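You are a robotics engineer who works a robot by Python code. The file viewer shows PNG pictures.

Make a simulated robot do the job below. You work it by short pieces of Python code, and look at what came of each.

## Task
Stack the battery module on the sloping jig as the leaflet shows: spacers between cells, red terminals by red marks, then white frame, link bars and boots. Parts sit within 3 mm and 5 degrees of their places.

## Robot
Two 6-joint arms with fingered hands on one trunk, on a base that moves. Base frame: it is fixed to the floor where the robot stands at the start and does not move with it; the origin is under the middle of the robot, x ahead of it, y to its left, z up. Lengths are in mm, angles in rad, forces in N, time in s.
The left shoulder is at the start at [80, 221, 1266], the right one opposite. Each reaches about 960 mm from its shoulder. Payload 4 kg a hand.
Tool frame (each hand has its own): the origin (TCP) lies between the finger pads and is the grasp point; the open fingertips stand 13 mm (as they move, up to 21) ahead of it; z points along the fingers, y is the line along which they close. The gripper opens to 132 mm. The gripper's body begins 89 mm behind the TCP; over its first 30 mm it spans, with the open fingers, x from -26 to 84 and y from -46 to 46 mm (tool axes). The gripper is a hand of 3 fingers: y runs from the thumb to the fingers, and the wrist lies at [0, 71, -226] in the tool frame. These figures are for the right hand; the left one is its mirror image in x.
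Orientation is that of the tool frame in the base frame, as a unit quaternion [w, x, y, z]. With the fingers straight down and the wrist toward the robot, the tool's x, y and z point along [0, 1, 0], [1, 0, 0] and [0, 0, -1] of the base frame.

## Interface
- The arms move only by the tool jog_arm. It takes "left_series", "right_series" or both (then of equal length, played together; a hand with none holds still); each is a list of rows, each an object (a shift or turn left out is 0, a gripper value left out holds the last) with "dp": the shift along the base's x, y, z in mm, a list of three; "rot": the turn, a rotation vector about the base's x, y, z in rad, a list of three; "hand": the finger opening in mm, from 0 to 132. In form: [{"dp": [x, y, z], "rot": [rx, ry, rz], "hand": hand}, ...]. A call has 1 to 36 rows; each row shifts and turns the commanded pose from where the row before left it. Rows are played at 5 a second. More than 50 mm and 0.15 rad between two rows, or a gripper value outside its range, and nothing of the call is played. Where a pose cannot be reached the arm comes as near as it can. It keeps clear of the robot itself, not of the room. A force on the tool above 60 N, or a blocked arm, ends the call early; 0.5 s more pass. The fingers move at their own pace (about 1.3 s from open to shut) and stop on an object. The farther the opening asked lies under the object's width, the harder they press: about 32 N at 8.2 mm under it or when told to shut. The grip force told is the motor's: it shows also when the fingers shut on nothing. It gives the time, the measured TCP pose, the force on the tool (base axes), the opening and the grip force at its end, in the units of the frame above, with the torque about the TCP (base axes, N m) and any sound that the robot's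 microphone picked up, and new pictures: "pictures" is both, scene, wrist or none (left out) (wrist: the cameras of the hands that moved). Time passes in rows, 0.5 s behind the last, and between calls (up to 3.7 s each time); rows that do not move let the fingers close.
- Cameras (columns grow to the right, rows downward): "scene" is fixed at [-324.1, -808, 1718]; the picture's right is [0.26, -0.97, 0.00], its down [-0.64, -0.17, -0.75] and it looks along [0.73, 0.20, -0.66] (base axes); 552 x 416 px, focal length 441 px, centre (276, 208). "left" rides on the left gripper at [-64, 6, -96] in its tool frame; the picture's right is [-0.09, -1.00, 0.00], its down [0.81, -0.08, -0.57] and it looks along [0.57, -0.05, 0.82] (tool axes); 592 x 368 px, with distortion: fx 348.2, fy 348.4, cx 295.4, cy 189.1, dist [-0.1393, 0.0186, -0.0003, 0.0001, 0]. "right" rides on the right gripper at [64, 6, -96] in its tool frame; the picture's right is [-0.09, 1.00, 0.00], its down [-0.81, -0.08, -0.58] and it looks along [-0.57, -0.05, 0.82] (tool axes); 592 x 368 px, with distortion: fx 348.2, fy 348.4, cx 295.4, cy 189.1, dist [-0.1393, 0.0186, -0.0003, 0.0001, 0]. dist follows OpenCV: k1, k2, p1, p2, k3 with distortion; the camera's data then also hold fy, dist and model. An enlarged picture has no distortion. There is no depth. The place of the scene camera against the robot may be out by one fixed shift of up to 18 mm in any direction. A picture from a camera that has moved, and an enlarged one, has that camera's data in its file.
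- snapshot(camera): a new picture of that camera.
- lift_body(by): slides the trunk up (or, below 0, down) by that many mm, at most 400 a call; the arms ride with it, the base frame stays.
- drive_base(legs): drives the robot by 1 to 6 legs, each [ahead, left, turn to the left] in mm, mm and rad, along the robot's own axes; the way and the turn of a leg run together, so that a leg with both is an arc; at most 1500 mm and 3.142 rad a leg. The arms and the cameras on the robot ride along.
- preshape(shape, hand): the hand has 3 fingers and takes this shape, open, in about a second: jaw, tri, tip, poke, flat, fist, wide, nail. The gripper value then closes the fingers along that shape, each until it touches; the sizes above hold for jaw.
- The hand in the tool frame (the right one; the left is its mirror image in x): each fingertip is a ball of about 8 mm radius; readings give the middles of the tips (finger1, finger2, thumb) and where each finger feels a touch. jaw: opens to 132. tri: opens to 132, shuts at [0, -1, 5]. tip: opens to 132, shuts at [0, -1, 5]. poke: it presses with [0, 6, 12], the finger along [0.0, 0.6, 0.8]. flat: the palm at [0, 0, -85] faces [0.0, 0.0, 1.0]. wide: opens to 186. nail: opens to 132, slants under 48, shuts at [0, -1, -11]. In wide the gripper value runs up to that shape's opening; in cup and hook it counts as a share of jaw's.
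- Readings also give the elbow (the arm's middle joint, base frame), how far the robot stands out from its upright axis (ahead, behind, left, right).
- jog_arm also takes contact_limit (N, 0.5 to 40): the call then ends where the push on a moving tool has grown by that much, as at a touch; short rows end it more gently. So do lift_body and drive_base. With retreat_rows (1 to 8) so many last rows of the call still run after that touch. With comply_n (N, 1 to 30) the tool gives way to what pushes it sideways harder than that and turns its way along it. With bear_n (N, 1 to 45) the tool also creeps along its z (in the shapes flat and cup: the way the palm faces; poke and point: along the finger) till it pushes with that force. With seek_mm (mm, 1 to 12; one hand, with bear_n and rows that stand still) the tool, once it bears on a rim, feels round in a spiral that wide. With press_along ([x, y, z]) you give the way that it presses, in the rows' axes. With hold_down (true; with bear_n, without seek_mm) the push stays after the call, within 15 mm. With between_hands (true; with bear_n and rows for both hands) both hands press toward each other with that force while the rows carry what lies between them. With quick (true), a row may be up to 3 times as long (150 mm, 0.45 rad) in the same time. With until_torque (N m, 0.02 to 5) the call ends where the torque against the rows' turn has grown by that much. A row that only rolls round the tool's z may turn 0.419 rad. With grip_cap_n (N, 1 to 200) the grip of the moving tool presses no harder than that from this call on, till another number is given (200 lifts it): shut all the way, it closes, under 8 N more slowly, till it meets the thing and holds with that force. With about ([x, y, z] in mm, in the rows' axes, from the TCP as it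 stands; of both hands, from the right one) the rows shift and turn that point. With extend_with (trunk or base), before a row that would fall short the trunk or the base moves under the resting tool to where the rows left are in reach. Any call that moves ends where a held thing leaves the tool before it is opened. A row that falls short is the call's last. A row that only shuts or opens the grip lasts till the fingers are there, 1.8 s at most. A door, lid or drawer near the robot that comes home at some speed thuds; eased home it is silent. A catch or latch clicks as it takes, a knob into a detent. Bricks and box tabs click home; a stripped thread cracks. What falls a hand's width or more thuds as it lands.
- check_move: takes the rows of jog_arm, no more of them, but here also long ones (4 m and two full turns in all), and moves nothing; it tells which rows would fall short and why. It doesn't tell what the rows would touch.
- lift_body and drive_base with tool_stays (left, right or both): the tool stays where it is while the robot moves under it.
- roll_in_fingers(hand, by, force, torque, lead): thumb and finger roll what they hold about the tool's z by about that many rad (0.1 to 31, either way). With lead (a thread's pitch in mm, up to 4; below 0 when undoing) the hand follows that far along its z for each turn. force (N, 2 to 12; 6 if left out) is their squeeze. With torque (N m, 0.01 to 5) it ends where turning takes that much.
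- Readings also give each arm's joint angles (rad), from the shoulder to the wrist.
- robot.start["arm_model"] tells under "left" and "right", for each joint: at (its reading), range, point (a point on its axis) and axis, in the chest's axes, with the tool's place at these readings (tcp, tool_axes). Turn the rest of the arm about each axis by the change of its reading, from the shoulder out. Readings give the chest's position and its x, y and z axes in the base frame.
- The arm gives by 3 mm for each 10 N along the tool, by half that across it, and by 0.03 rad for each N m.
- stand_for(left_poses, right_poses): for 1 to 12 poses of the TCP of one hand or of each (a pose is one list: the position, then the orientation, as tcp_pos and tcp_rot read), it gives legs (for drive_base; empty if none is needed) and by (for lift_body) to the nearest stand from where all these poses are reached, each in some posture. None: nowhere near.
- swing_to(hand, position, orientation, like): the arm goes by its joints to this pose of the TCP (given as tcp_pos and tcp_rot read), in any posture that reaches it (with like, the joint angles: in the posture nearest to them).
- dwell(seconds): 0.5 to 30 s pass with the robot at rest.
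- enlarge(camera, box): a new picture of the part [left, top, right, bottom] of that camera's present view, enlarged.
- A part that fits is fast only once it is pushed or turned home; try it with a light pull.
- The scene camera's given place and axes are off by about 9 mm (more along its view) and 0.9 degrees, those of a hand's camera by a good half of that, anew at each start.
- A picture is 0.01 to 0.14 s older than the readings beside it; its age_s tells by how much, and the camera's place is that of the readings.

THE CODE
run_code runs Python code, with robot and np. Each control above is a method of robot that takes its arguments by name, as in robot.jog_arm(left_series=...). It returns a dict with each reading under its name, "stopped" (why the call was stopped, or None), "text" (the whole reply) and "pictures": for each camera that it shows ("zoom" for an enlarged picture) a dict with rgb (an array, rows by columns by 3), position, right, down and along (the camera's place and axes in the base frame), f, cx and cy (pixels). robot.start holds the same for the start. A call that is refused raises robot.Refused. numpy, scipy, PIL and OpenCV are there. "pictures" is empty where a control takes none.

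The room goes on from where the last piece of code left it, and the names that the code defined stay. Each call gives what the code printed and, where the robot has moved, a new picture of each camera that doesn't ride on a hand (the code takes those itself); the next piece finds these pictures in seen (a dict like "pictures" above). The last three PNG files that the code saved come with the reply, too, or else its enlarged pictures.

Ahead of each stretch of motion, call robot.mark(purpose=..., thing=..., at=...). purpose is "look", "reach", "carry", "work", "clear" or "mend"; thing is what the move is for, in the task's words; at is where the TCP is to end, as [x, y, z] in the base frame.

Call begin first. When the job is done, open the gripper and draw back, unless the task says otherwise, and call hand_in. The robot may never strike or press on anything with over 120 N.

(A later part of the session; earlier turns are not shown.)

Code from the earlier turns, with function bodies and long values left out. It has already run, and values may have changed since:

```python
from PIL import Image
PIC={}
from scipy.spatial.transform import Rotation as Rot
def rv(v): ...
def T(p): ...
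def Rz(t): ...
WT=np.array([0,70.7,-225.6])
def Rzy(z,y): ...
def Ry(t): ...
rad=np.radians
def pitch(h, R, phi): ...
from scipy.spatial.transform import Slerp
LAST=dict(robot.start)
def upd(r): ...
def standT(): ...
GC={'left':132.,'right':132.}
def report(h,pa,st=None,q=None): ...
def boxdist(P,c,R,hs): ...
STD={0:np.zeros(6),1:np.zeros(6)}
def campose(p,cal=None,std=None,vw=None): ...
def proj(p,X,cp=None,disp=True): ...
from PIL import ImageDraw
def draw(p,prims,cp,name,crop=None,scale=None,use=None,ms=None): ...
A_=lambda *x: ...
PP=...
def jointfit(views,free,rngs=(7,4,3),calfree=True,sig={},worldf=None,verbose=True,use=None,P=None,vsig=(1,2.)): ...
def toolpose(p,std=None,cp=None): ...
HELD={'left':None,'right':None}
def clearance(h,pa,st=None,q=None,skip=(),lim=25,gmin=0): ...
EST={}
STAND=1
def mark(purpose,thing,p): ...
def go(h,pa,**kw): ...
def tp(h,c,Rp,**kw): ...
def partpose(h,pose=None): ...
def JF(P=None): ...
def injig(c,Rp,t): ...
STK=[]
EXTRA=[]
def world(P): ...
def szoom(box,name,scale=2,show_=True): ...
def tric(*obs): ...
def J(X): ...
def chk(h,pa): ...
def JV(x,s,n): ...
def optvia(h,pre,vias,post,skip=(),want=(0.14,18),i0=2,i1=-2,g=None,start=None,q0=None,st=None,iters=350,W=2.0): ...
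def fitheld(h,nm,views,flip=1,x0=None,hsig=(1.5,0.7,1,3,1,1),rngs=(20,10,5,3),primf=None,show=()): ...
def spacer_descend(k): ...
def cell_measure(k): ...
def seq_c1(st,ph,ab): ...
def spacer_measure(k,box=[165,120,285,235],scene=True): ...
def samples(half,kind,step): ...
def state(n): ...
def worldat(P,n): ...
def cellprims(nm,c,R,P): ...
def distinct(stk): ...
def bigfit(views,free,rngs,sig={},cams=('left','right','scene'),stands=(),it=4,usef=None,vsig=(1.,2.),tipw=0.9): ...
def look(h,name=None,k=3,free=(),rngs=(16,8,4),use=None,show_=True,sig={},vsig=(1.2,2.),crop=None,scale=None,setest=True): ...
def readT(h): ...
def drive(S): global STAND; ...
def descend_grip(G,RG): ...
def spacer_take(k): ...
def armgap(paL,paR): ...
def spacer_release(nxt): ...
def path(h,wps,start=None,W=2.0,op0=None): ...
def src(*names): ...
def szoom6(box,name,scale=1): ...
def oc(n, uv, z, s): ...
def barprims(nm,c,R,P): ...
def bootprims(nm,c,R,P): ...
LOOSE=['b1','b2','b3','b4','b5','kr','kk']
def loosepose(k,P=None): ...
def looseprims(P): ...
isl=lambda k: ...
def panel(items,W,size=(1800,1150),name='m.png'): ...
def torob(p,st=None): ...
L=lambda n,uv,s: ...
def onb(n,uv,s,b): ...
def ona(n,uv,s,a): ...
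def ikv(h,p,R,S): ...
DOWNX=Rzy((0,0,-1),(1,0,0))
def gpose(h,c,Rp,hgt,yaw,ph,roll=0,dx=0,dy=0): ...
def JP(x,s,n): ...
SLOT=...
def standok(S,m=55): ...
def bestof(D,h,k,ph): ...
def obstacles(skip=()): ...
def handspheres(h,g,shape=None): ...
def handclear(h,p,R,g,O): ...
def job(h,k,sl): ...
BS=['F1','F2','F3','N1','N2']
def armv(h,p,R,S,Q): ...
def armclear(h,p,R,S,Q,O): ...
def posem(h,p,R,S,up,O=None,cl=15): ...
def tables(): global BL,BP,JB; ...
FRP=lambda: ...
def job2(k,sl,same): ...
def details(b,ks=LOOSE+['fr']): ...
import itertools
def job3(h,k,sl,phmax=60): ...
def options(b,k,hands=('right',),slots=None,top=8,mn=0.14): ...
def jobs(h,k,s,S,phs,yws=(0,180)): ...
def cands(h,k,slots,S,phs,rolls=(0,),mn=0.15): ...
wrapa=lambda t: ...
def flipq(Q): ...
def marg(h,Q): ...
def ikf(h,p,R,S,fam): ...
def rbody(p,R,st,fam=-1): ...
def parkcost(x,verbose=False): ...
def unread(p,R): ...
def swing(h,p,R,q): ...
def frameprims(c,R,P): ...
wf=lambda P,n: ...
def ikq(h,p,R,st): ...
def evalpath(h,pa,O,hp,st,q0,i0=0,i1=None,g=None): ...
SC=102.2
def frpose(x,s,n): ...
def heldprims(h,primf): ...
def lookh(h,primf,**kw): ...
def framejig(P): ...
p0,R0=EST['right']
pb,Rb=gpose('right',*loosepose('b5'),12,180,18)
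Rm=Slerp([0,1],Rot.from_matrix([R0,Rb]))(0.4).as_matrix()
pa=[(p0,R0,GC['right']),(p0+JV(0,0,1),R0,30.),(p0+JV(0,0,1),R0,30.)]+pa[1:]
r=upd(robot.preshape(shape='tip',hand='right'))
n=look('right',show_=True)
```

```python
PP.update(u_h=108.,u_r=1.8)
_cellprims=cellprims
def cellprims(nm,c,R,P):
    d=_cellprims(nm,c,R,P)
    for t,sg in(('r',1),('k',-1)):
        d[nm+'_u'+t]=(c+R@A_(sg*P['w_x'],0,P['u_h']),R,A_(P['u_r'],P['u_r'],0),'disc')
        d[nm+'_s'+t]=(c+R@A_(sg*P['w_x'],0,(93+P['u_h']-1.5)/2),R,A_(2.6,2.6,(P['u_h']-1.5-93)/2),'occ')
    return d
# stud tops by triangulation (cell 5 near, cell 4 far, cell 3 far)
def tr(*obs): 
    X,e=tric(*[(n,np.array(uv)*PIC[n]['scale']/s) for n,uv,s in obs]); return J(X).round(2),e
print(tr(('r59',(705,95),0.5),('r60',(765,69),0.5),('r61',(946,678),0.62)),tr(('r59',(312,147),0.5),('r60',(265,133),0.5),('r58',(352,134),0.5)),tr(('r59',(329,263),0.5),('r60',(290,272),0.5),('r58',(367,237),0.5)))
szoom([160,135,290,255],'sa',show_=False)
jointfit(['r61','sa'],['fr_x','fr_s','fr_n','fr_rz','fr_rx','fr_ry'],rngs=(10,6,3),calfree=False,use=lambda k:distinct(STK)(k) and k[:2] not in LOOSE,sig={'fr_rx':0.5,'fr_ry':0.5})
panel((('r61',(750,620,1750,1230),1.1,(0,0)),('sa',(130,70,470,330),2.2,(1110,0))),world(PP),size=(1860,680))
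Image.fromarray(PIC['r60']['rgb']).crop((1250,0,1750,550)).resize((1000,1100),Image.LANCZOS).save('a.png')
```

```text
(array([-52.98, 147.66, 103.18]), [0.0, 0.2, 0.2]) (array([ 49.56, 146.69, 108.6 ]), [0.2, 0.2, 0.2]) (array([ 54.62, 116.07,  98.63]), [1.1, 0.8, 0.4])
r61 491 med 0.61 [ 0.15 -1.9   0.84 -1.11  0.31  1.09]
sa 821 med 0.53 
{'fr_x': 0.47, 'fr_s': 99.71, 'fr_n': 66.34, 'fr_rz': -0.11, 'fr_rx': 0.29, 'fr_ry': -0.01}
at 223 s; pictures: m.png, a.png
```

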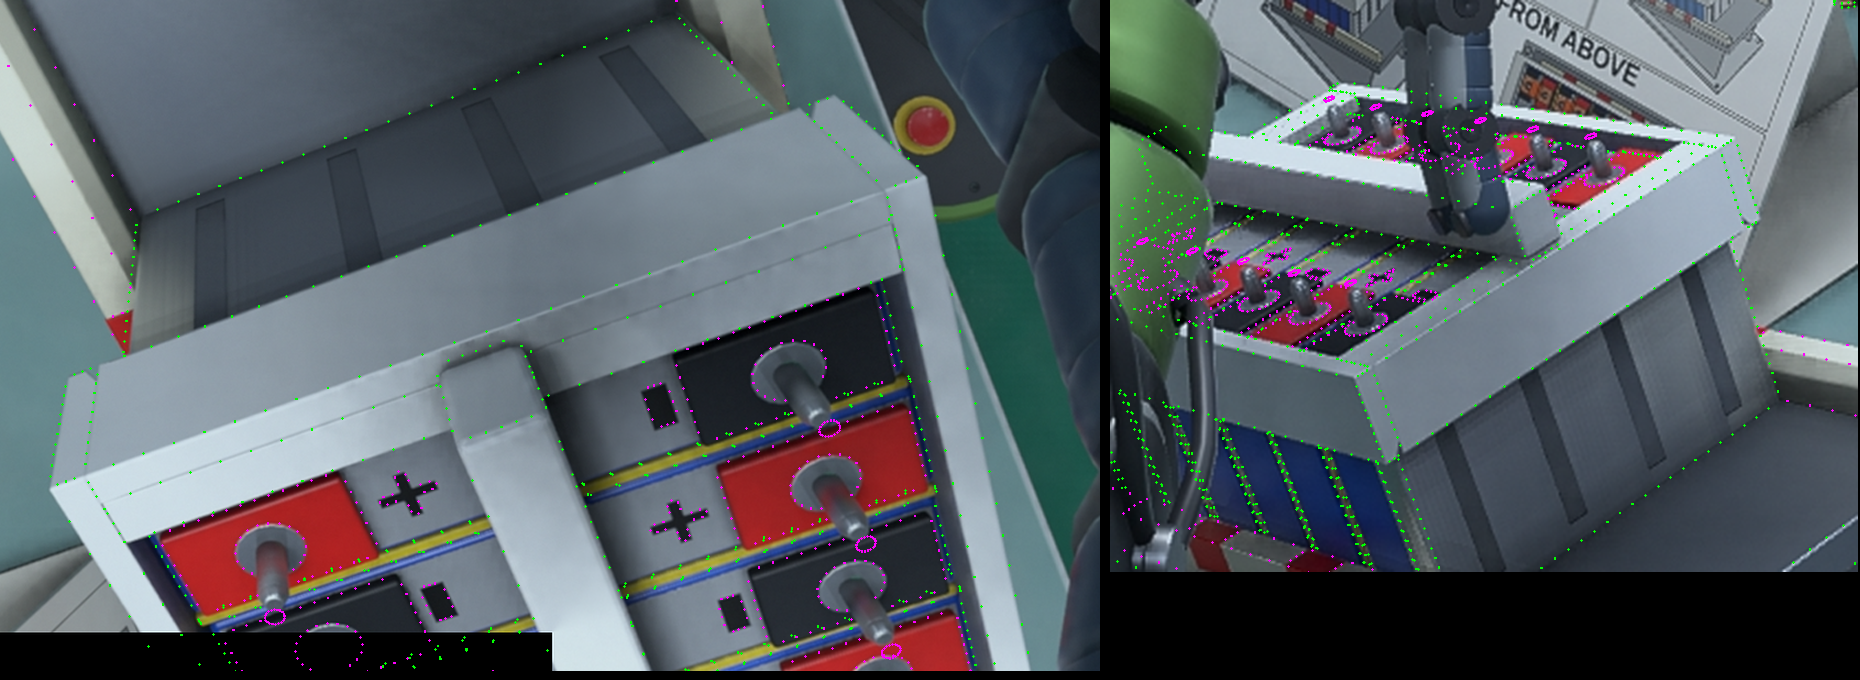

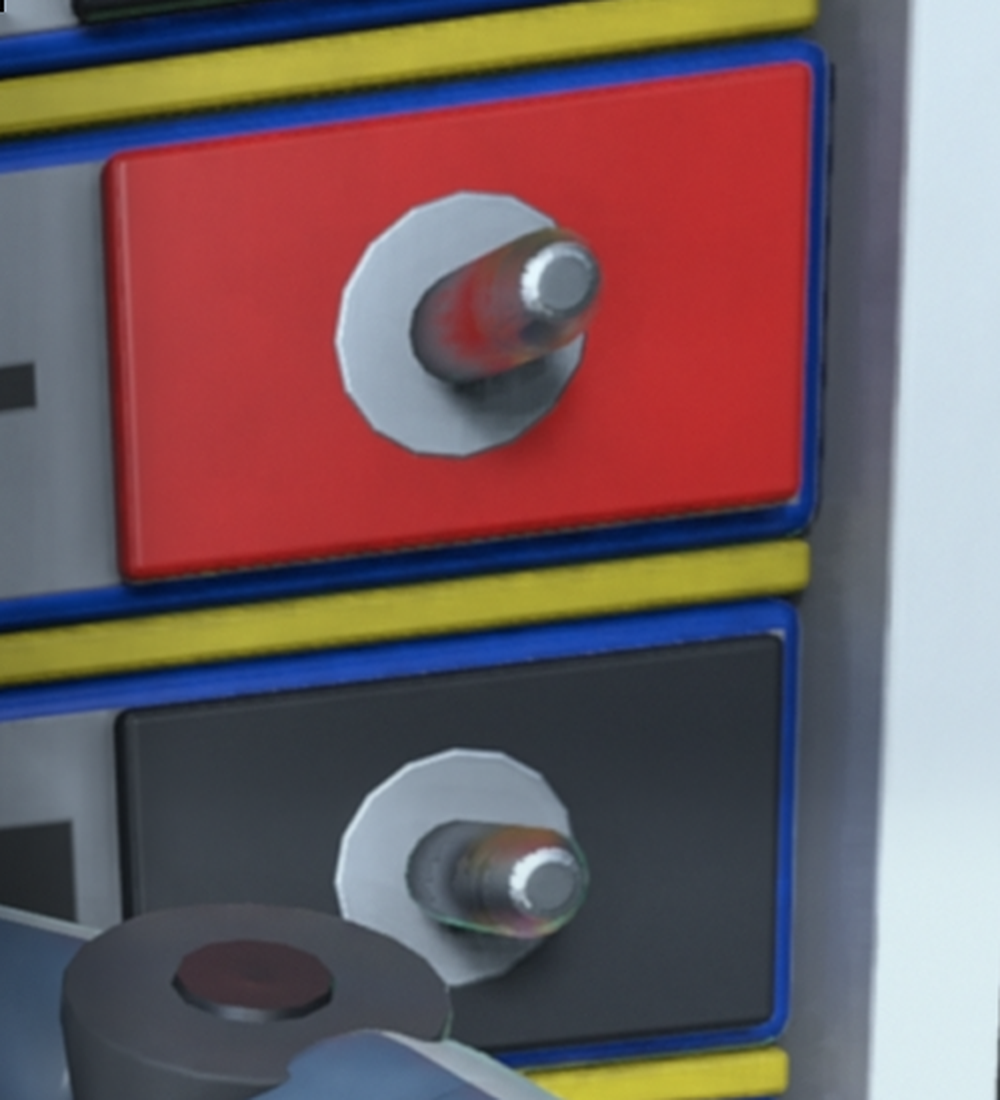

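```python
PP['u_h']=104.
jointfit(['r61','r60','r59','sa'],['u_h','u_r'],rngs=(4,3),calfree=False,use=lambda k:k[0]=='c' and '_' in k and k.split('_')[1][0] in 'wgu',worldf=lambda P,n:{k:v for k,v in world(P).items() if n in('r61','sa') or not k.startswith('fr_')},sig={'u_r':0.2})
def vframe(h,side,w=19.85,sink=2.0):
    """side +1: the finger on the camera's side pinches, -1: the other one"""
    sx=(1 if h=='right' else -1)*side; Ld=w+16.2-sink; gy=np.sqrt(Ld**2-144)
    Tt=A_(0,-gy/2-0.5,3.9); Ff=A_(12*sx,gy/2-0.5,5.); return (Tt+Ff)/2,Rzy((0,0,1)-(Ff-Tt)*(Ff-Tt)[2]/((Ff-Tt)@(Ff-Tt)),Ff-Tt),gy-17
def cpose(h,c,Rp,hgt,yaw,ph,side=None,w=19.85,roll=0):
    side=side or (-1 if ph>0 else 1); C,M,g=vframe(h,side,w)
    R=Rp@Rz(rad(yaw))@Ry(rad(roll))@pitch(h,DOWNX,rad(ph))@M.T; return c+Rp@A_(0,0,hgt)-R@C,R
print(vframe('right',1),vframe('right',-1))
def tipsin(h,p,R,g,c,Rp):
    return (((np.array([(12,g/2+8,5),(-12,g/2+8,5),(0,-g/2-9,3.9)])@R.T+p)-c)@Rp).round(1)
for ph in(20,-20): print(tipsin('right',*cpose('right',*loosepose('b5'),10.5,180,ph),13,*loosepose('b5')))
OB=obstacles(LOOSE+['fr']); OS=[OB[k] for k in('leaf','wall','strut','postR')]
PHC=[-50,-40,-30,-25,-20,-15,-10,10,15,20,25,30,40,50]; print(PHC)
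for k in('b1','b2','b3','b4'):
    for yw in(0,180): print(k,yw,[round(handclear('right',*cpose('right',*loosepose(k),10.5,yw,ph),28,OS)) for ph in PHC])
def jigclear(h,p,R,g):
    c,r=handspheres(h,g); c=c@R.T+p; W=world(PP); d={k:(boxdist(c,*v[:3])-r).min() for k,v in W.items() if k.startswith('fr_') or (k[0]=='c' and k.endswith(('_sr','_sk','_tr','_tk')))}
    k=min(d,key=d.get); return k,round(float(d[k]),1)
for s in('F2','N1'):
    for yw in(0,180): print(s,yw,[jigclear('right',*cpose('right',*SLOT[s],10.5,yw,ph),20) for ph in(-40,-30,-20,-10,10,20,30,40)])
SA=np.array([standT()])
for ph in(-30,-20,-10,10,15,20,25,30):
  for y1 in(0,180):
    a=cpose('right',*loosepose('b5'),10.5,y1,ph); f=lambda p,R,fam:(ikf('right',p,R,SA,fam)[0][0].round(1).tolist(),float(ikf('right',p,R,SA,fam)[1][0].round(2)))
    print('b5',ph,y1,f(*a,1),f(*a,-1)[1],'| N2',f(*cpose('right',*SLOT['N2'],10.5,180,ph),1),'N1',f(*cpose('right',*SLOT['N1'],10.5,180,ph),1)[1])
```

```text
r61 214 med 0.69 [ 0.56 -1.88  0.59 -0.08 -1.06  1.89]
r60 319 med 0.77 [-0.75 -0.92 -1.43 -0.83 -0.72 -0.89]
r59 350 med 0.68 [ 0.54 -2.41 -1.13 -0.57 -1.5  -0.51]
sa 423 med 0.64 
{'u_h': 104.58, 'u_r': 1.68}
(array([ 6.  , -0.5 ,  4.45]), array([[ 0.94,  0.35, -0.01],
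       [-0.35,  0.94, -0.03],
       [-0.  ,  0.03,  1.  ]]), np.float64(14.865380901536387)) (array([-6.  , -0.5 ,  4.45]), array([[ 0.94, -0.35,  0.01],
       [ 0.35,  0.94, -0.03],
       [ 0.  ,  0.03,  1.  ]]), np.float64(14.865380901536387))
[[ -7.7 -20.9  17.8]
 [-16.2   0.3  10.4]
 [ 16.2  -0.3  10.6]]
[[-16.2  -0.3  10.4]
 [ -7.7  20.9  17.8]
 [ 16.2   0.3  10.6]]
[-50, -40, -30, -25, -20, -15, -10, 10, 15, 20, 25, 30, 40, 50]
b1 0 [16, 4, -8, -14, -21, -28, -35, -42, -49, -56, -62, -69, -81, -92]
b1 180 [-8, -2, 4, 8, 12, 13, 15, 15, 10, 3, -4, -10, -23, -34]
b2 0 [-83, -58, -34, -24, -15, -7, 0, -11, -3, 6, -5, -20, -48, -73]
b2 180 [0, 25, 24, 22, 12, -7, -25, -41, -56, -65, -70, -77, -82, -95]
b3 0 [-81, -107, -84, -69, -53, -37, -21, -5, 12, 28, 41, 43, 48, 52]
b3 180 [61, 61, 61, 61, 61, 56, 47, 20, 11, 2, -7, -18, -44, -70]
b4 0 [-47, -43, -39, -37, -34, -32, -39, -59, -79, -63, -43, -24, -17, -16]
b4 180 [-17, -18, -18, -19, -19, -20, -19, -5, -6, -8, -9, -6, 11, 11]
F2 0 [('fr_h', -2.6), ('fr_h', -0.8), ('fr_h', -0.3), ('fr_s1', 0.2), ('fr_s1', 0.2), ('fr_h', -0.2), ('fr_h', -0.7), ('fr_h', -2.4)]
F2 180 [('fr_s1', -0.8), ('fr_s1', -0.7), ('fr_s1', -0.6), ('fr_s1', -0.5), ('fr_s1', -0.5), ('fr_s1', -0.6), ('fr_s1', -0.7), ('fr_s1', -0.8)]
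N1 0 [('fr_s-1', -1.4), ('fr_s-1', -1.3), ('fr_s-1', -1.2), ('fr_s-1', -1.1), ('fr_s-1', -1.1), ('fr_s-1', -1.2), ('fr_s-1', -1.3), ('fr_s-1', -1.4)]
N1 180 [('fr_h', -1.6), ('fr_h', -0.1), ('fr_s-1', -0.2), ('fr_s-1', -0.3), ('fr_s-1', -0.3), ('fr_s-1', -0.2), ('fr_h', -0.1), ('fr_h', -1.6)]
b5 -30 0 ([1.0, 0.2, 1.1, 3.0, 1.9, -2.5], -0.16) 0.11 | N2 ([-0.4, -0.3, 2.1, 2.6, 1.5, 1.2], 0.23) N1 0.28
b5 -30 180 ([1.6, -0.1, 1.4, -2.6, 0.9, -0.2], 0.29) 0.02 | N2 ([-0.4, -0.3, 2.1, 2.6, 1.5, 1.2], 0.23) N1 0.28
b5 -20 0 ([1.1, 0.1, 1.2, 3.1, 1.9, -2.6], -0.25) 0.09 | N2 ([-0.5, -0.2, 2.1, 2.5, 1.6, 1.2], 0.37) N1 0.38
b5 -20 180 ([1.4, -0.2, 1.5, -2.8, 0.8, 0.0], 0.03) -0.11 | N2 ([-0.5, -0.2, 2.1, 2.5, 1.6, 1.2], 0.37) N1 0.38
b5 -10 0 ([1.2, 0.1, 1.2, -3.1, 1.9, -2.8], -0.22) 0.07 | N2 ([-0.5, -0.2, 2.0, 2.4, 1.7, 1.1], 0.28) N1 0.26
b5 -10 180 ([1.3, -0.2, 1.5, 3.1, 0.7, 0.3], -0.28) 0.13 | N2 ([-0.5, -0.2, 2.0, 2.4, 1.7, 1.1], 0.28) N1 0.26
b5 10 0 ([1.3, 0.1, 1.2, 3.0, 1.9, 2.6], -0.12) 0.09 | N2 ([-0.6, -0.1, 1.9, 2.5, 1.6, 0.4], 0.37) N1 0.37
b5 10 180 ([1.2, -0.2, 1.5, -2.9, 0.7, -0.6], -0.08) 0.45 | N2 ([-0.6, -0.1, 1.9, 2.5, 1.6, 0.4], 0.37) N1 0.37
b5 15 0 ([1.3, 0.1, 1.2, 3.0, 1.9, 2.5], -0.17) 0.09 | N2 ([-0.6, -0.1, 1.8, 2.4, 1.7, 0.4], 0.34) N1 0.36
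b5 15 180 ([1.2, -0.2, 1.5, -3.1, 0.7, -0.5], -0.25) 0.32 | N2 ([-0.6, -0.1, 1.8, 2.4, 1.7, 0.4], 0.34) N1 0.36
b5 20 0 ([1.4, 0.2, 1.1, 3.1, 1.9, 2.5], -0.21) 0.1 | N2 ([-0.6, -0.0, 1.8, 2.4, 1.7, 0.4], 0.3) N1 0.32
b5 20 180 ([1.1, -0.2, 1.5, 3.0, 0.7, -0.3], -0.14) 0.19 | N2 ([-0.6, -0.0, 1.8, 2.4, 1.7, 0.4], 0.3) N1 0.32
b5 25 0 ([1.4, 0.2, 1.1, 3.1, 1.9, 2.4], -0.26) 0.11 | N2 ([-0.6, 0.0, 1.7, 2.4, 1.7, 0.4], 0.26) N1 0.28
b5 25 180 ([1.0, -0.2, 1.5, 2.8, 0.7, -0.2], 0.02) 0.06 | N2 ([-0.6, 0.0, 1.7, 2.4, 1.7, 0.4], 0.26) N1 0.28
b5 30 0 ([1.4, 0.2, 1.0, -3.1, 1.9, 2.3], -0.26) 0.11 | N2 ([-0.7, 0.0, 1.6, 2.3, 1.8, 0.3], 0.23) N1 0.25
b5 30 180 ([1.0, -0.2, 1.5, 2.7, 0.8, -0.1], 0.18) -0.06 | N2 ([-0.7, 0.0, 1.6, 2.3, 1.8, 0.3], 0.23) N1 0.25
at 223 s; pictures: none, as the robot has not moved
```

```python
STKBOX=(JP(0,101,58)[0],JF()[1],A_(83,112,58)); OA=[OB['leaf'],OB['strut'],STKBOX]
G=np.array(np.meshgrid(np.arange(310,500,15.),np.arange(-480,-140,25.),np.arange(-0.15,1.25,0.1),[1300,1340,1380,1420,1460,1500,1540,1576.],indexing='ij')).reshape(4,-1).T
G=G[standok(G,50)]; G3=G[:,:3].reshape(-1,8,3)[:,0]; print(len(G))
def posem2(h,p,R,S,up,cl=15):
    Q,m=ikv(h,p,R,S); Q2,m2=ikv(h,p+up,R,S); bad=(m==-1)|(m2==-1); ac=np.full(len(S),-1.); ok=~bad
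    if ok.any(): ac[ok]=0.1+(armclear(h,p,R,S[ok],Q[ok],OA)-cl)/150
    out=[]
    for a,b in((Q,Q2),(flipq(Q),flipq(Q2))):
        jump=np.abs(a-b).max(1)>1.5
        out.append((np.where(jump,-1,np.minimum.reduce([marg(h,a),marg(h,b),ac])).astype(np.float32),a.astype(np.float32)))
    return out
h='right'; PK2={};PL2={}
PHB=[-40,-35,-30,-25,-20,-14,14,20,25,30,35,40]; PHK=[-60,-50,-40,-30,-20,20,30,40,50,60]
for k in('b1','b2','b3','b4','kr','kk'):
    for ph in(PHB if k[0]=='b' else PHK):
        for yw in((0,180) if k[0]=='b' else range(0,360,15)):
            p,R=cpose(h,*loosepose(k),11,yw,ph)
            if handclear(h,p,R,26,OS)<(9 if k[0]=='b' else 14) or boxdist(handspheres(h,30)[0][-3:]@R.T+p,*OB['table']).min()<52: continue
            PK2[k,ph,yw]=posem2(h,p,R,G,A_(0,0,30))
for s,(c,Rp) in SLOT.items():
    if s=='fr': continue
    for ph in(PHB if s[0]!='k' else PHK):
        for yw in((0,180) if s[0]!='k' else range(0,360,15)):
            PL2[s,ph,yw]=posem2(h,*cpose(h,c,Rp,11,yw,ph),G,Rp[:,2]*30)
print([k for k in PK2 if k[0] in('b1','b2','b4')])
def mx(D,k,ph):
    v=[f[0] for kk,x in D.items() if kk[:2]==(k,ph) for f in x]; return np.max(v,0).reshape(-1,8).max(1) if v else -np.ones(len(G3))
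def jb(k,s): return np.max([np.minimum(mx(PK2,k,ph),mx(PL2,s,ph)) for ph in(PHB if k[0]=='b' else PHK)],0)
JM={(k,s):jb(k,s) for k in('b1','b2','b3','b4') for s in BS}; o2={k:jb(k,k) for k in('kr','kk')}; res=[]
for perm in itertools.permutations(BS,4):
    if 'N1' in perm and 'N2' in perm and 0: continue
    m=np.min([JM[k,s] for k,s in zip(LOOSE,perm)]+list(o2.values()),0); i=m.argmax(); res.append((m[i],perm,i))
res.sort(key=lambda x:-x[0])
for m,perm,i in res[:14]: print('%.2f'%m,perm,G3[i],[round(float(JM[k,s][i]),2) for k,s in zip(LOOSE,perm)],[round(float(v[i]),2) for v in o2.values()])
for k in('b1','b2','b3','b4'): print(k,[(s,round(float(JM[k,s].max()),2),G3[JM[k,s].argmax()].round(2).tolist()) for s in BS])
print([(k,v.max(),G3[v.argmax()]) for k,v in o2.items()])
```

```text
10480
[('b1', -20, 180), ('b1', -14, 180), ('b1', 14, 180), ('b2', -40, 180), ('b2', -35, 180), ('b2', -30, 180), ('b2', -25, 180), ('b2', -20, 180), ('b4', 40, 180)]
0.07 ('F3', 'F1', 'F2', 'N1') [ 430.   -155.      0.55] [0.07, 0.09, 0.14, 0.11] [0.4, 0.09]
0.06 ('F2', 'F1', 'F3', 'N1') [ 385.   -205.      0.85] [0.06, 0.07, 0.07, 0.09] [0.38, 0.06]
0.05 ('F1', 'F2', 'F3', 'N1') [ 370.   -280.      0.95] [0.05, 0.11, 0.14, 0.16] [0.45, 0.07]
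0.05 ('F1', 'F2', 'F3', 'N2') [ 370.   -280.      0.95] [0.05, 0.11, 0.14, 0.08] [0.45, 0.07]
0.05 ('F1', 'F2', 'N1', 'N2') [ 370.   -280.      0.95] [0.05, 0.11, 0.16, 0.08] [0.45, 0.07]
0.05 ('F1', 'F2', 'N2', 'N1') [ 370.   -280.      0.95] [0.05, 0.11, 0.09, 0.16] [0.45, 0.07]
0.05 ('F1', 'N1', 'F2', 'N2') [ 370.   -280.      0.95] [0.05, 0.11, 0.21, 0.08] [0.45, 0.07]
0.05 ('F1', 'N1', 'F3', 'N2') [ 370.   -280.      0.95] [0.05, 0.11, 0.14, 0.08] [0.45, 0.07]
0.05 ('F1', 'N2', 'F2', 'N1') [ 370.   -280.      0.95] [0.05, 0.09, 0.21, 0.16] [0.45, 0.07]
0.05 ('F1', 'N2', 'F3', 'N1') [ 370.   -280.      0.95] [0.05, 0.09, 0.14, 0.16] [0.45, 0.07]
0.05 ('F2', 'F1', 'F3', 'N2') [ 370.   -280.      0.95] [0.05, 0.11, 0.14, 0.08] [0.45, 0.07]
0.05 ('F2', 'F1', 'N1', 'N2') [ 370.   -280.      0.95] [0.05, 0.11, 0.16, 0.08] [0.45, 0.07]
0.05 ('F2', 'F1', 'N2', 'N1') [ 370.   -280.      0.95] [0.05, 0.11, 0.09, 0.16] [0.45, 0.07]
0.05 ('F2', 'N1', 'F1', 'N2') [ 370.   -280.      0.95] [0.05, 0.11, 0.31, 0.08] [0.45, 0.07]
b1 [('F1', 0.08, [370.0, -205.0, 0.95]), ('F2', 0.08, [370.0, -205.0, 0.95]), ('F3', 0.07, [430.0, -155.0, 0.55]), ('N1', 0.03, [310.0, -180.0, 1.05]), ('N2', -0.01, [445.0, -380.0, 0.35])]
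b2 [('F1', 0.27, [400.0, -380.0, 0.75]), ('F2', 0.27, [400.0, -380.0, 0.75]), ('F3', 0.27, [385.0, -355.0, 0.65]), ('N1', 0.24, [325.0, -380.0, 0.85]), ('N2', 0.21, [310.0, -380.0, 0.95])]
b3 [('F1', 0.6, [340.0, -205.0, -0.05]), ('F2', 0.58, [310.0, -205.0, 0.05]), ('F3', 0.55, [325.0, -230.0, -0.05]), ('N1', 0.5, [310.0, -205.0, -0.05]), ('N2', 0.47, [325.0, -230.0, -0.15])]
b4 [('F1', 0.24, [310.0, -180.0, 0.25]), ('F2', 0.24, [310.0, -230.0, 0.15]), ('F3', 0.23, [340.0, -280.0, -0.05]), ('N1', 0.22, [490.0, -380.0, 0.05]), ('N2', 0.16, [430.0, -230.0, 0.55])]
[('kr', np.float64(0.6860064268112183), array([ 325.  , -455.  ,    0.85])), ('kk', np.float64(0.35577502846717834), array([ 400.  , -380.  ,    0.75]))]
at 223 s; pictures: none, as the robot has not moved
```

```python
def who(h,p,R,g,O):
    c,r=handspheres(h,g); c=np.vstack([c,[WT]])@R.T+p; r=np.r_[r,60]; d={k:boxdist(c,*OB[k])-r for k in O}; k=min(d,key=lambda k:d[k].min()); return k,int(d[k].argmin()),round(float(d[k].min()))
ON=('leaf','wall','strut','postR')
for k,phs in(('b1',(-40,-30,-20)),('b4',(14,20,25,30,35,40))):
    for ro in(0,3,6): print(k,ro,[who('right',*cpose('right',*loosepose(k),11,180,ph,roll=ro),26,ON) for ph in phs])
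print(tipsin('right',*cpose('right',*loosepose('b1'),11,180,-30,roll=6),15,*loosepose('b1')))
for k,phs,ro in(('b1',(-40,-35,-30,-25,-20),5),('b4',(30,35,40),5),('b2',(-40,-35,-30,-25,-20),-4)):
    for ph in phs:
        p,R=cpose(h,*loosepose(k),11,180,ph,roll=ro)
        if handclear(h,p,R,26,OS)>=9: PK2[k,ph,180,ro]=posem2(h,p,R,G,A_(0,0,30))
print([k for k in PK2 if k[0] in('b1','b2','b4')])
JM={(k,s):jb(k,s) for k in('b1','b2','b3','b4') for s in BS}; res=[]
for perm in itertools.permutations(BS,4):
    m=np.min([JM[k,s] for k,s in zip(LOOSE,perm)]+list(o2.values()),0); i=m.argmax(); res.append((m[i],perm,i))
res.sort(key=lambda x:-x[0])
for m,perm,i in res[:14]: print('%.2f'%m,perm,G3[i],[round(float(JM[k,s][i]),2) for k,s in zip(LOOSE,perm)],[round(float(v[i]),2) for v in o2.values()])
for k in('b1','b2','b3','b4'): print(k,[(s,round(float(JM[k,s].max()),2),G3[JM[k,s].argmax()].round(2).tolist()) for s in BS])
```

```text
b1 0 [('wall', 45, -2), ('wall', 45, 4), ('wall', 45, 12)]
b1 3 [('wall', 45, 3), ('wall', 45, 10), ('wall', 40, 14)]
b1 6 [('wall', 45, 8), ('wall', 40, 14), ('wall', 40, 17)]
b4 0 [('postR', 46, -6), ('postR', 46, -8), ('postR', 46, -9), ('postR', 46, -6), ('postR', 46, 2), ('postR', 30, 12)]
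b4 3 [('postR', 46, 0), ('postR', 46, -1), ('postR', 46, -2), ('postR', 46, 0), ('postR', 46, 6), ('postR', 30, 12)]
b4 6 [('postR', 46, 7), ('postR', 46, 6), ('postR', 46, 5), ('postR', 46, 6), ('postR', 46, 12), ('postR', 30, 12)]
[[-17.    0.    9.2]
 [ -9.7  19.6  21. ]
 [ 17.   -0.   12.8]]
[('b1', -20, 180), ('b1', -14, 180), ('b1', 14, 180), ('b2', -40, 180), ('b2', -35, 180), ('b2', -30, 180), ('b2', -25, 180), ('b2', -20, 180), ('b4', 40, 180), ('b1', -35, 180, 5), ('b1', -30, 180, 5), ('b1', -25, 180, 5), ('b1', -20, 180, 5), ('b4', 35, 180, 5), ('b4', 40, 180, 5), ('b2', -40, 180, -4), ('b2', -35, 180, -4), ('b2', -30, 180, -4), ('b2', -25, 180, -4), ('b2', -20, 180, -4)]
0.21 ('F1', 'F2', 'F3', 'N1') [ 430.   -380.      0.55] [0.27, 0.23, 0.22, 0.21] [0.63, 0.25]
0.21 ('F1', 'F3', 'F2', 'N1') [ 430.   -380.      0.55] [0.27, 0.22, 0.27, 0.21] [0.63, 0.25]
0.20 ('F2', 'F1', 'F3', 'N1') [ 430.   -380.      0.55] [0.2, 0.23, 0.22, 0.21] [0.63, 0.25]
0.20 ('F2', 'F3', 'F1', 'N1') [ 430.   -380.      0.55] [0.2, 0.22, 0.34, 0.21] [0.63, 0.25]
0.18 ('F3', 'F1', 'F2', 'N1') [ 415.   -305.      0.65] [0.18, 0.27, 0.29, 0.18] [0.58, 0.21]
0.18 ('F3', 'F2', 'F1', 'N1') [ 415.   -305.      0.65] [0.18, 0.27, 0.32, 0.18] [0.58, 0.21]
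0.17 ('F2', 'F3', 'N1', 'F1') [ 340.   -330.      0.75] [0.18, 0.23, 0.23, 0.17] [0.58, 0.19]
0.17 ('F2', 'F3', 'N2', 'F1') [ 340.   -330.      0.75] [0.18, 0.23, 0.19, 0.17] [0.58, 0.19]
0.17 ('F2', 'N1', 'F3', 'F1') [ 340.   -330.      0.75] [0.18, 0.23, 0.31, 0.17] [0.58, 0.19]
0.17 ('F2', 'N1', 'N2', 'F1') [ 340.   -330.      0.75] [0.18, 0.23, 0.19, 0.17] [0.58, 0.19]
0.17 ('F2', 'N2', 'F3', 'F1') [ 340.   -330.      0.75] [0.18, 0.19, 0.31, 0.17] [0.58, 0.19]
0.17 ('F2', 'N2', 'N1', 'F1') [ 340.   -330.      0.75] [0.18, 0.19, 0.23, 0.17] [0.58, 0.19]
0.17 ('F3', 'F2', 'N1', 'F1') [ 340.   -330.      0.75] [0.18, 0.23, 0.23, 0.17] [0.58, 0.19]
0.17 ('F3', 'F2', 'N2', 'F1') [ 340.   -330.      0.75] [0.18, 0.23, 0.19, 0.17] [0.58, 0.19]
b1 [('F1', 0.3, [430.0, -380.0, 0.45]), ('F2', 0.26, [370.0, -405.0, 0.65]), ('F3', 0.24, [370.0, -355.0, 0.55]), ('N1', 0.2, [325.0, -355.0, 0.65]), ('N2', 0.17, [340.0, -305.0, 0.45])]
b2 [('F1', 0.27, [400.0, -380.0, 0.75]), ('F2', 0.27, [400.0, -380.0, 0.75]), ('F3', 0.27, [385.0, -355.0, 0.65]), ('N1', 0.24, [325.0, -380.0, 0.85]), ('N2', 0.21, [310.0, -380.0, 0.95])]
b3 [('F1', 0.6, [340.0, -205.0, -0.05]), ('F2', 0.58, [310.0, -205.0, 0.05]), ('F3', 0.55, [325.0, -230.0, -0.05]), ('N1', 0.5, [310.0, -205.0, -0.05]), ('N2', 0.47, [325.0, -230.0, -0.15])]
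b4 [('F1', 0.28, [385.0, -155.0, -0.15]), ('F2', 0.28, [340.0, -230.0, -0.05]), ('F3', 0.27, [310.0, -305.0, 0.05]), ('N1', 0.22, [490.0, -380.0, 0.05]), ('N2', 0.19, [340.0, -305.0, -0.15])]
at 223 s; pictures: none, as the robot has not moved
```

```python
GC['right']=132.
for ph in(28,30,32,35):
    a=cpose('right',*loosepose('b5'),11,180,ph); b=cpose('right',*SLOT['N2'],11,180,ph)
    print(ph,[(ikf('right',p,R,SA,1)[0][0].round(2).tolist(),float(ikf('right',p,R,SA,1)[1][0].round(2))) for p,R in(a,(a[0]+A_(0,0,35),a[1]),b,(b[0]+JV(0,0,30),b[1]))])
PH5=31
G5,R5=cpose('right',*loosepose('b5'),11,180,PH5); p0,R0=EST['right']
via=dict(p=A_(650,-480,1030),R=Slerp([0,1],Rot.from_matrix([R0,R5]))(0.6).as_matrix(),g=26)
pa=optvia('right',[],[via],[dict(p=G5+A_(0,0,45),R=R5,g=26),dict(p=G5+A_(0,0,28),R=R5,v=14)],want=(0.15,30),i0=0,i1=-3,iters=150,start=EST['right'])
report('right',pa); clearance('right',pa,lim=40); print(chk('right',pa)); paR=pa
for x in pa: print(x[0].round(),x[2],end=' ')
```

```text
28 [([0.98, -0.17, 1.47, 2.74, 0.75, -0.13], 0.12), ([0.98, -0.2, 1.6, 2.78, 0.84, -0.18], 0.08), ([-0.65, 0.03, 1.64, 2.32, 1.77, 0.34], 0.24), ([-0.66, 0.05, 1.69, 2.31, 1.83, 0.29], 0.18)]
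30 [([0.96, -0.16, 1.45, 2.68, 0.76, -0.08], 0.18), ([0.96, -0.19, 1.59, 2.73, 0.85, -0.14], 0.14), ([-0.66, 0.04, 1.6, 2.31, 1.78, 0.34], 0.23), ([-0.67, 0.07, 1.66, 2.29, 1.84, 0.29], 0.17)]
32 [([0.93, -0.15, 1.44, 2.63, 0.77, -0.04], 0.24), ([0.93, -0.19, 1.57, 2.67, 0.87, -0.1], 0.19), ([-0.66, 0.06, 1.57, 2.29, 1.79, 0.33], 0.21), ([-0.67, 0.08, 1.62, 2.28, 1.85, 0.28], 0.15)]
35 [([0.9, -0.14, 1.41, 2.54, 0.79, 0.03], 0.27), ([0.9, -0.17, 1.55, 2.6, 0.88, -0.05], 0.24), ([-0.67, 0.08, 1.52, 2.27, 1.81, 0.32], 0.2), ([-0.68, 0.1, 1.57, 2.25, 1.87, 0.27], 0.14)]
opt (np.float64(0.15179045385821333), np.float64(53.483947896026216)) [[ -7.   8. -10.   1.   1.  -1.]]
right rows 13 unreach 0 min margin 0.15 at 6 [ 0.44 -0.26  2.01  2.53  1.34  0.17] min q4 1.56 max dq 0.14 elbow z 1200 end [ 0.95 -0.18  1.56  2.69  0.84 -0.11]
  hand clear {'b5': (29.3, 13.0, 30), 'b5_g': (17.7, 13.0, 30), 'table': (29.5, 13.0, 30)}
every row is in reach
[ 639. -290. 1132.] 132.0 [ 639. -299. 1127.] 26.0 [ 640. -324. 1111.] 26.0 [ 641. -358. 1090.] 26.0 [ 641. -392. 1070.] 26.0 [ 642. -426. 1049.] 26.0 [ 642. -459. 1027.] 26.0 [ 636. -489. 1003.] 26.0 [ 627. -518.  977.] 26.0 [ 617. -546.  951.] 26.0 [ 607. -573.  925.] 26.0 [ 601. -590.  904.] 26.0 [ 600. -594.  892.] 26.0 [ 600. -594.  889.] 26.0
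at 223 s; pictures: scene
```

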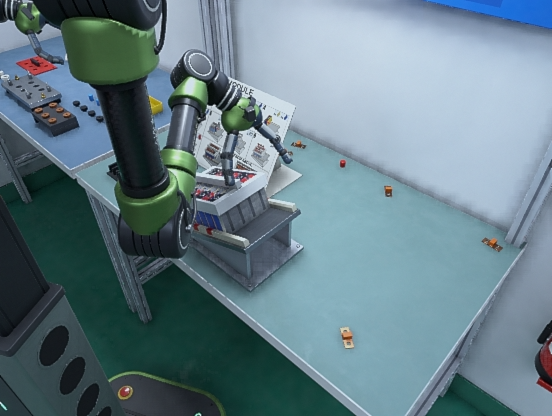

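```python
mark('reach','link bar',G5); r=go('right',paR); print(r['right_fingertips'])
n=look('right',use=lambda k:k[:2]=='b5',rngs=(30,16,8,4))
```

```text
t 227.0 stopped None
  right at [ 601.9 -593.6  887.1] err [ 2.1  0.5 -1.6] [-0.2  -0.14 -0.25] F [ 0.  -0.2  0.8] M [ 0.01 -0.03 -0.01] open 26.8 grip 0.1 q [ 0.95 -0.18  1.55  2.69  0.83 -0.1 ]
[[12.2, 20.4, 5.7], [-12.2, 19.6, 4.7], [0.9, -21.5, 3.8]]
r62 103 med 1.22 [-0.28 -2.    0.    1.06 -0.48 -0.54]
{}
r62 tool seen [ 600.1 -592.5  887. ] vs est [-0.9  1.3 -0.8] [-0.16 -0.17 -0.14]
at 227 s; pictures: scene, r62.png
```

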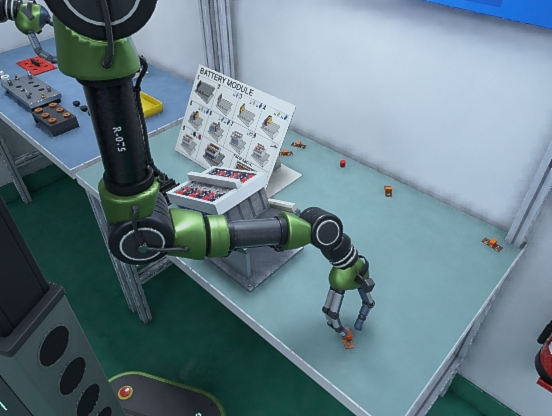

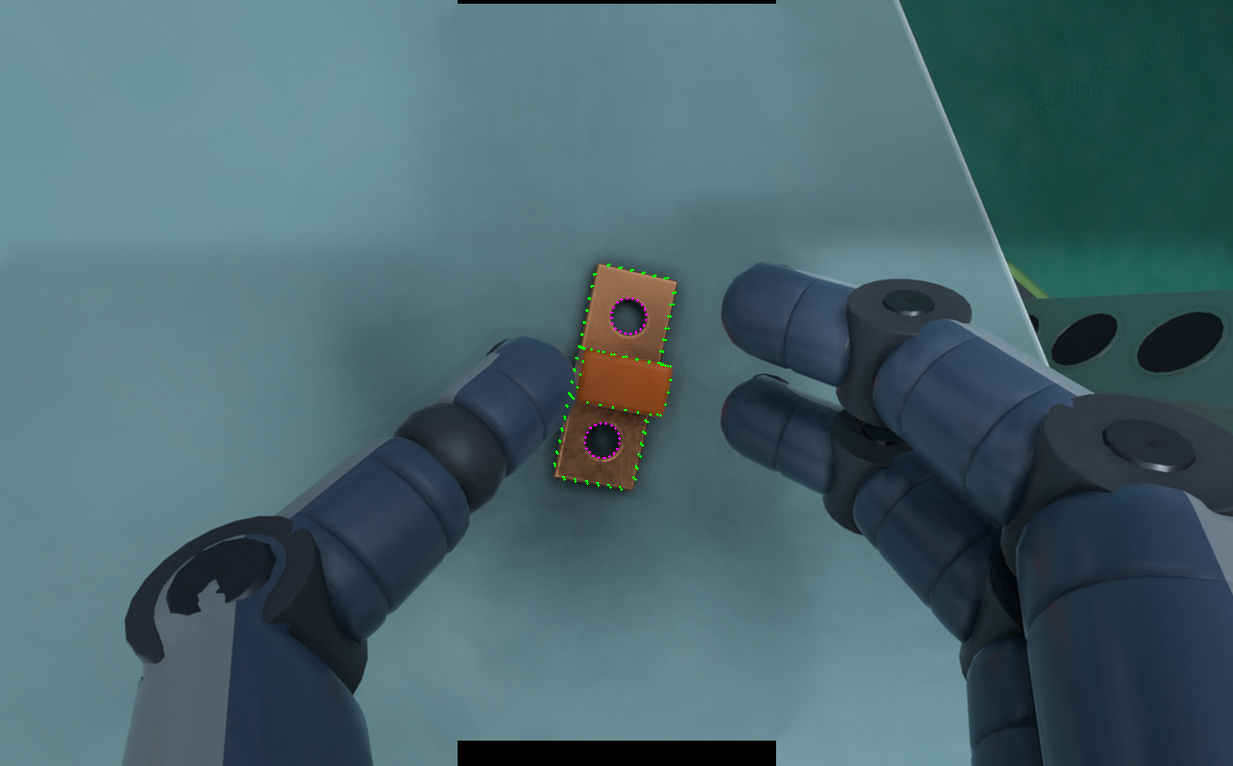

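```python
jointfit(['r62','r53','Z1','Z3','Z4'],['b5_a','b5_b','b5_yaw','b4_a','b4_b','b4_yaw','b3_a','b3_b','b3_yaw','b1_a','b1_b','b1_yaw','b_l','b_w','b_t','b_hr','b_hp','b_gl','b_gw','b_gh'],rngs=(6,4,3),calfree=False,worldf=lambda P,n:looseprims(P),use=lambda k:k[:2] in('b1','b3','b4','b5'),vsig=(1.5,3))
EST['right']=toolpose(PIC['r62']); print(EST['right'][0])
G5,R5=cpose('right',*loosepose('b5'),11.2,180,PH5)
pa=path('right',[dict(p=G5+A_(0,0,8),R=R5,v=12),dict(p=G5,v=5)],W=1.0,start=EST['right']); report('right',pa); clearance('right',pa)
r=go('right',pa,contact_limit=4)
n=look('right',use=lambda k:k[:2]=='b5',rngs=(14,8,4),crop=(600,300,1500,900),scale=1.2)
print(tipsin('right',*EST['right'],15,*loosepose('b5')))
```

```text
r62 104 med 0.97 [-0.14 -2.11 -0.05  1.39 -0.75 -0.19]
r53 194 med 0.31 [ 0.17  0.18 -0.49 -0.37 -0.05 -0.07]
Z1 101 med 0.66 
Z3 102 med 0.48 
Z4 94 med 0.59 
{'b5_a': 599.98, 'b5_b': -590.97, 'b5_yaw': -40.02, 'b4_a': 1096.87, 'b4_b': -705.77, 'b4_yaw': -6.43, 'b3_a': 1103.51, 'b3_b': -377.23, 'b3_yaw': -52.85, 'b1_a': 1109.61, 'b1_b': -6.89, 'b1_yaw': 20.03, 'b_l': 51.6, 'b_w': 19.52, 'b_t': 2.42, 'b_hr': 4.29, 'b_hp': 15.06, 'b_gl': 11.51, 'b_gw': 19.8, 'b_gh': 12.58}
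[ 599.96 -592.56  887.04]
right rows 5 unreach 0 min margin 0.19 at 0 [ 0.93 -0.19  1.55  2.68  0.84 -0.08] min q4 1.45 max dq 0.04 elbow z 1201 end [ 0.94 -0.16  1.45  2.65  0.77 -0.05]
  hand clear {'b5': (6.5, 5.0, 30), 'b5_g': (4.1, 4.0, 15), 'table': (1.7, 5.0, 30)}
t 228.5 stopped None
  right at [ 600.4 -594.6  861.9] err [ 0.8 -0.4  1. ] [ 0.05  0.32 -0.13] F [ 0.  -0.1  0.3] M [ 0.02  0.01 -0.03] open 26.8 grip 0.0 q [ 0.95 -0.16  1.45  2.66  0.77 -0.07]
r63 100 med 1.07 [ 1.71 -0.46 -0.44  0.07  0.74 -0.07]
{}
r63 tool seen [ 599.4 -594.1  863.7] vs est [-0.7  0.3  2.2] [ 0.27  0.24 -0.17]
[[ -8.9 -19.4  25.4]
 [-17.3   0.   14.2]
 [ 16.9  -0.   13.9]]
at 229 s; pictures: scene, r63.png
```

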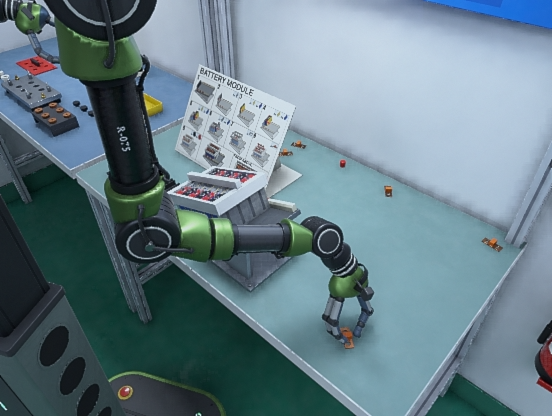

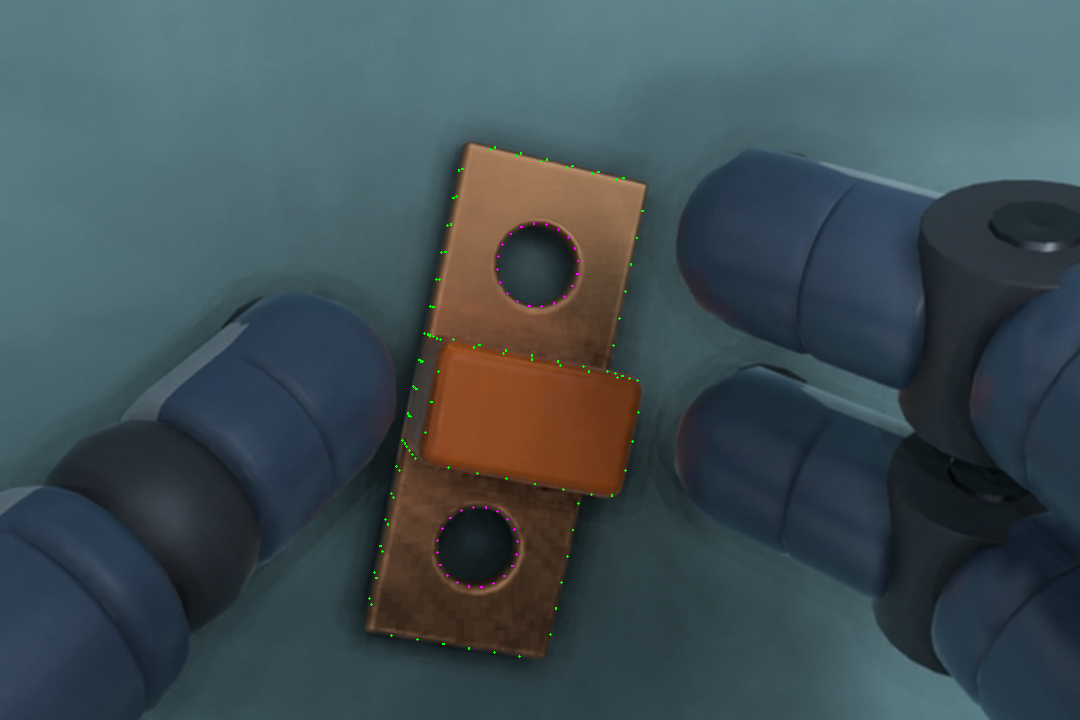

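```python
z=szoom([322,310,374,350],'sb',show_=False)
def drawtips(n,h,pose,tips,name,scale=2,W=None):
    p=PIC[n]; cp=campose(p); draw(p,W or world(PP),cp,name,scale=scale); im=Image.open(name+'.png'); dr=ImageDraw.Draw(im)
    for t in tips:
        X=pose[0]+pose[1]@A_(*t); uv=proj(p,X,cp,False)[0]*scale; rr=8.1*p['f']/((X-cp[0])@cp[1][:,2])*scale; dr.ellipse([uv[0]-rr,uv[1]-rr,uv[0]+rr,uv[1]+rr],outline=(255,255,0))
    im.save(name+'.png')
drawtips('sb','right',EST['right'],[(12,21,5),(-12,21,5),(0,-22,3.9)],'sb',2.4); print(LAST['right_fingertips'])
print(T(PIC['r63']['position']),campose(PIC['r63'])[0], readT('right')[0]+STD[STAND][:3])
```

```text
[[12.2, 20.4, 5.7], [-12.2, 19.6, 4.7], [0.9, -21.5, 3.8]]
[ 613.93 -611.29  976.6 ] [ 615.45 -615.93  972.7 ] [ 600.44 -594.55  861.91]
at 229 s; pictures: sb.png
```

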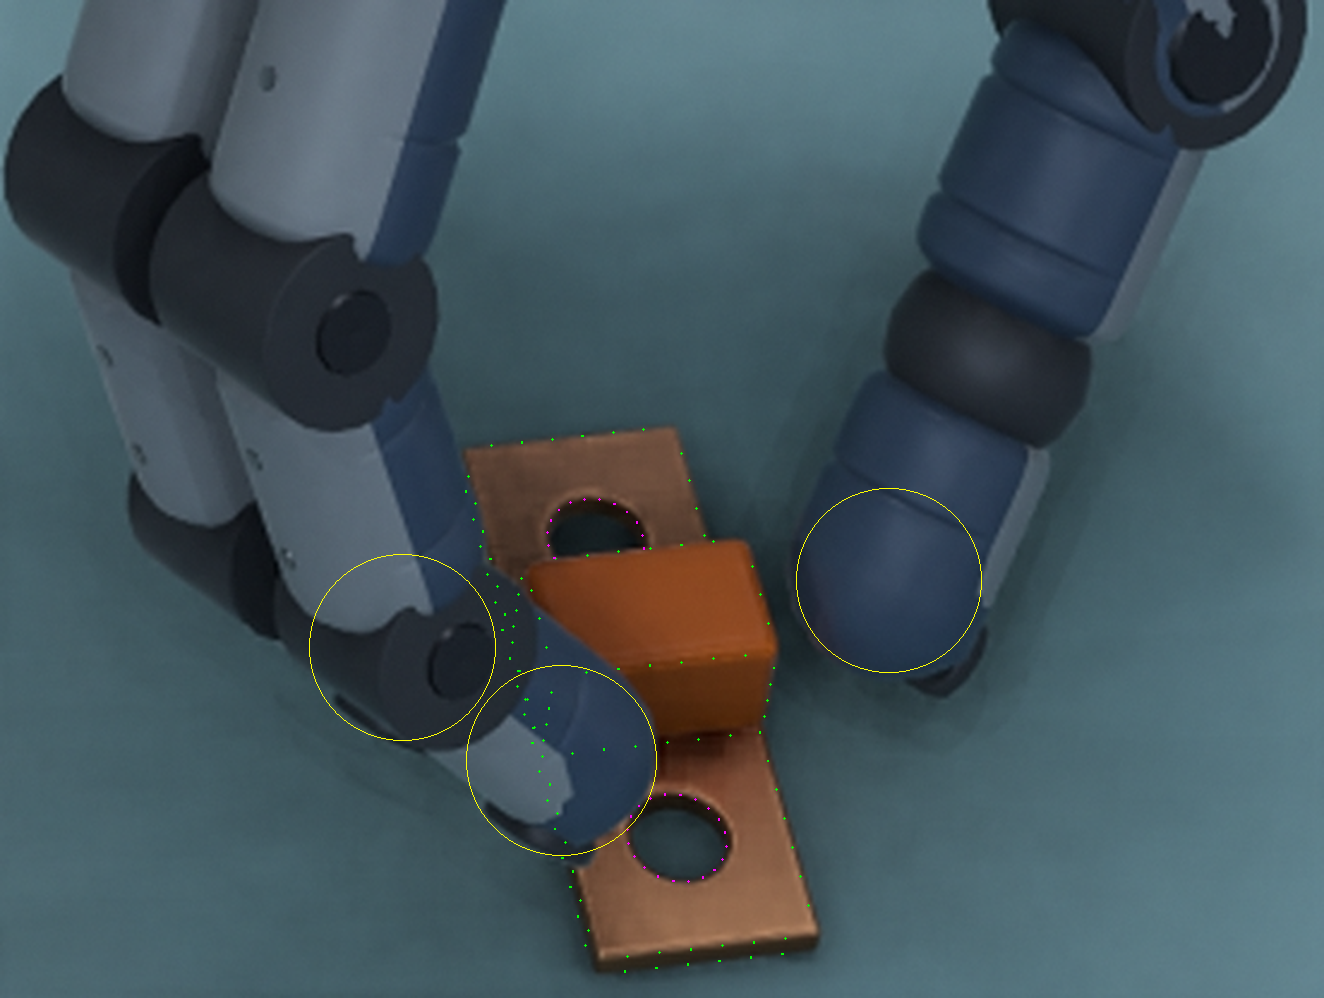

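```python
p0,R0=EST['right']; EST['right']=(p0-A_(0,0,0.5),R0); p0=EST['right'][0]
pa=[(p0,R0,26.),(G5,R5,26.),(G5,R5,11.)]
r=go('right',pa,grip_cap_n=16); print(r['right_fingertips'])
n=look('right',use=lambda k:k[:2]=='b5',rngs=(14,8,4),crop=(600,300,1500,900),scale=1.2,setest=False)
z=szoom([322,310,374,350],'sb',show_=False); drawtips('sb','right',EST['right'],r['right_fingertips'],'sb',2)
```

```text
t 230.1 stopped None
  right at [ 600.7 -594.   857.8] err [ 1.1  0.2 -3.1] [-0.27  0.16  0.39] F [0.7 0.  0.7] M [ 0.    0.01 -0.01] open 15.3 grip 7.4 q [ 0.95 -0.16  1.44  2.65  0.75 -0.06]
  > right_touch: [-, [-8.9, 11.5, 4.3], [-3.1, -8.1, 4.0]]
[[12.0, 10.6, 3.9], [-12.0, 17.5, 4.5], [-0.1, -13.9, 3.0]]
r64 66 med 0.92 [-1.52 -0.9   0.26  0.44 -0.66  0.87]
{}
r64 tool seen [ 601.7 -595.   859.2] vs est [ 1.4 -1.   0.2] [-0.29 -0.05  0.36]
at 230 s; pictures: scene, r64.png, sb.png
```

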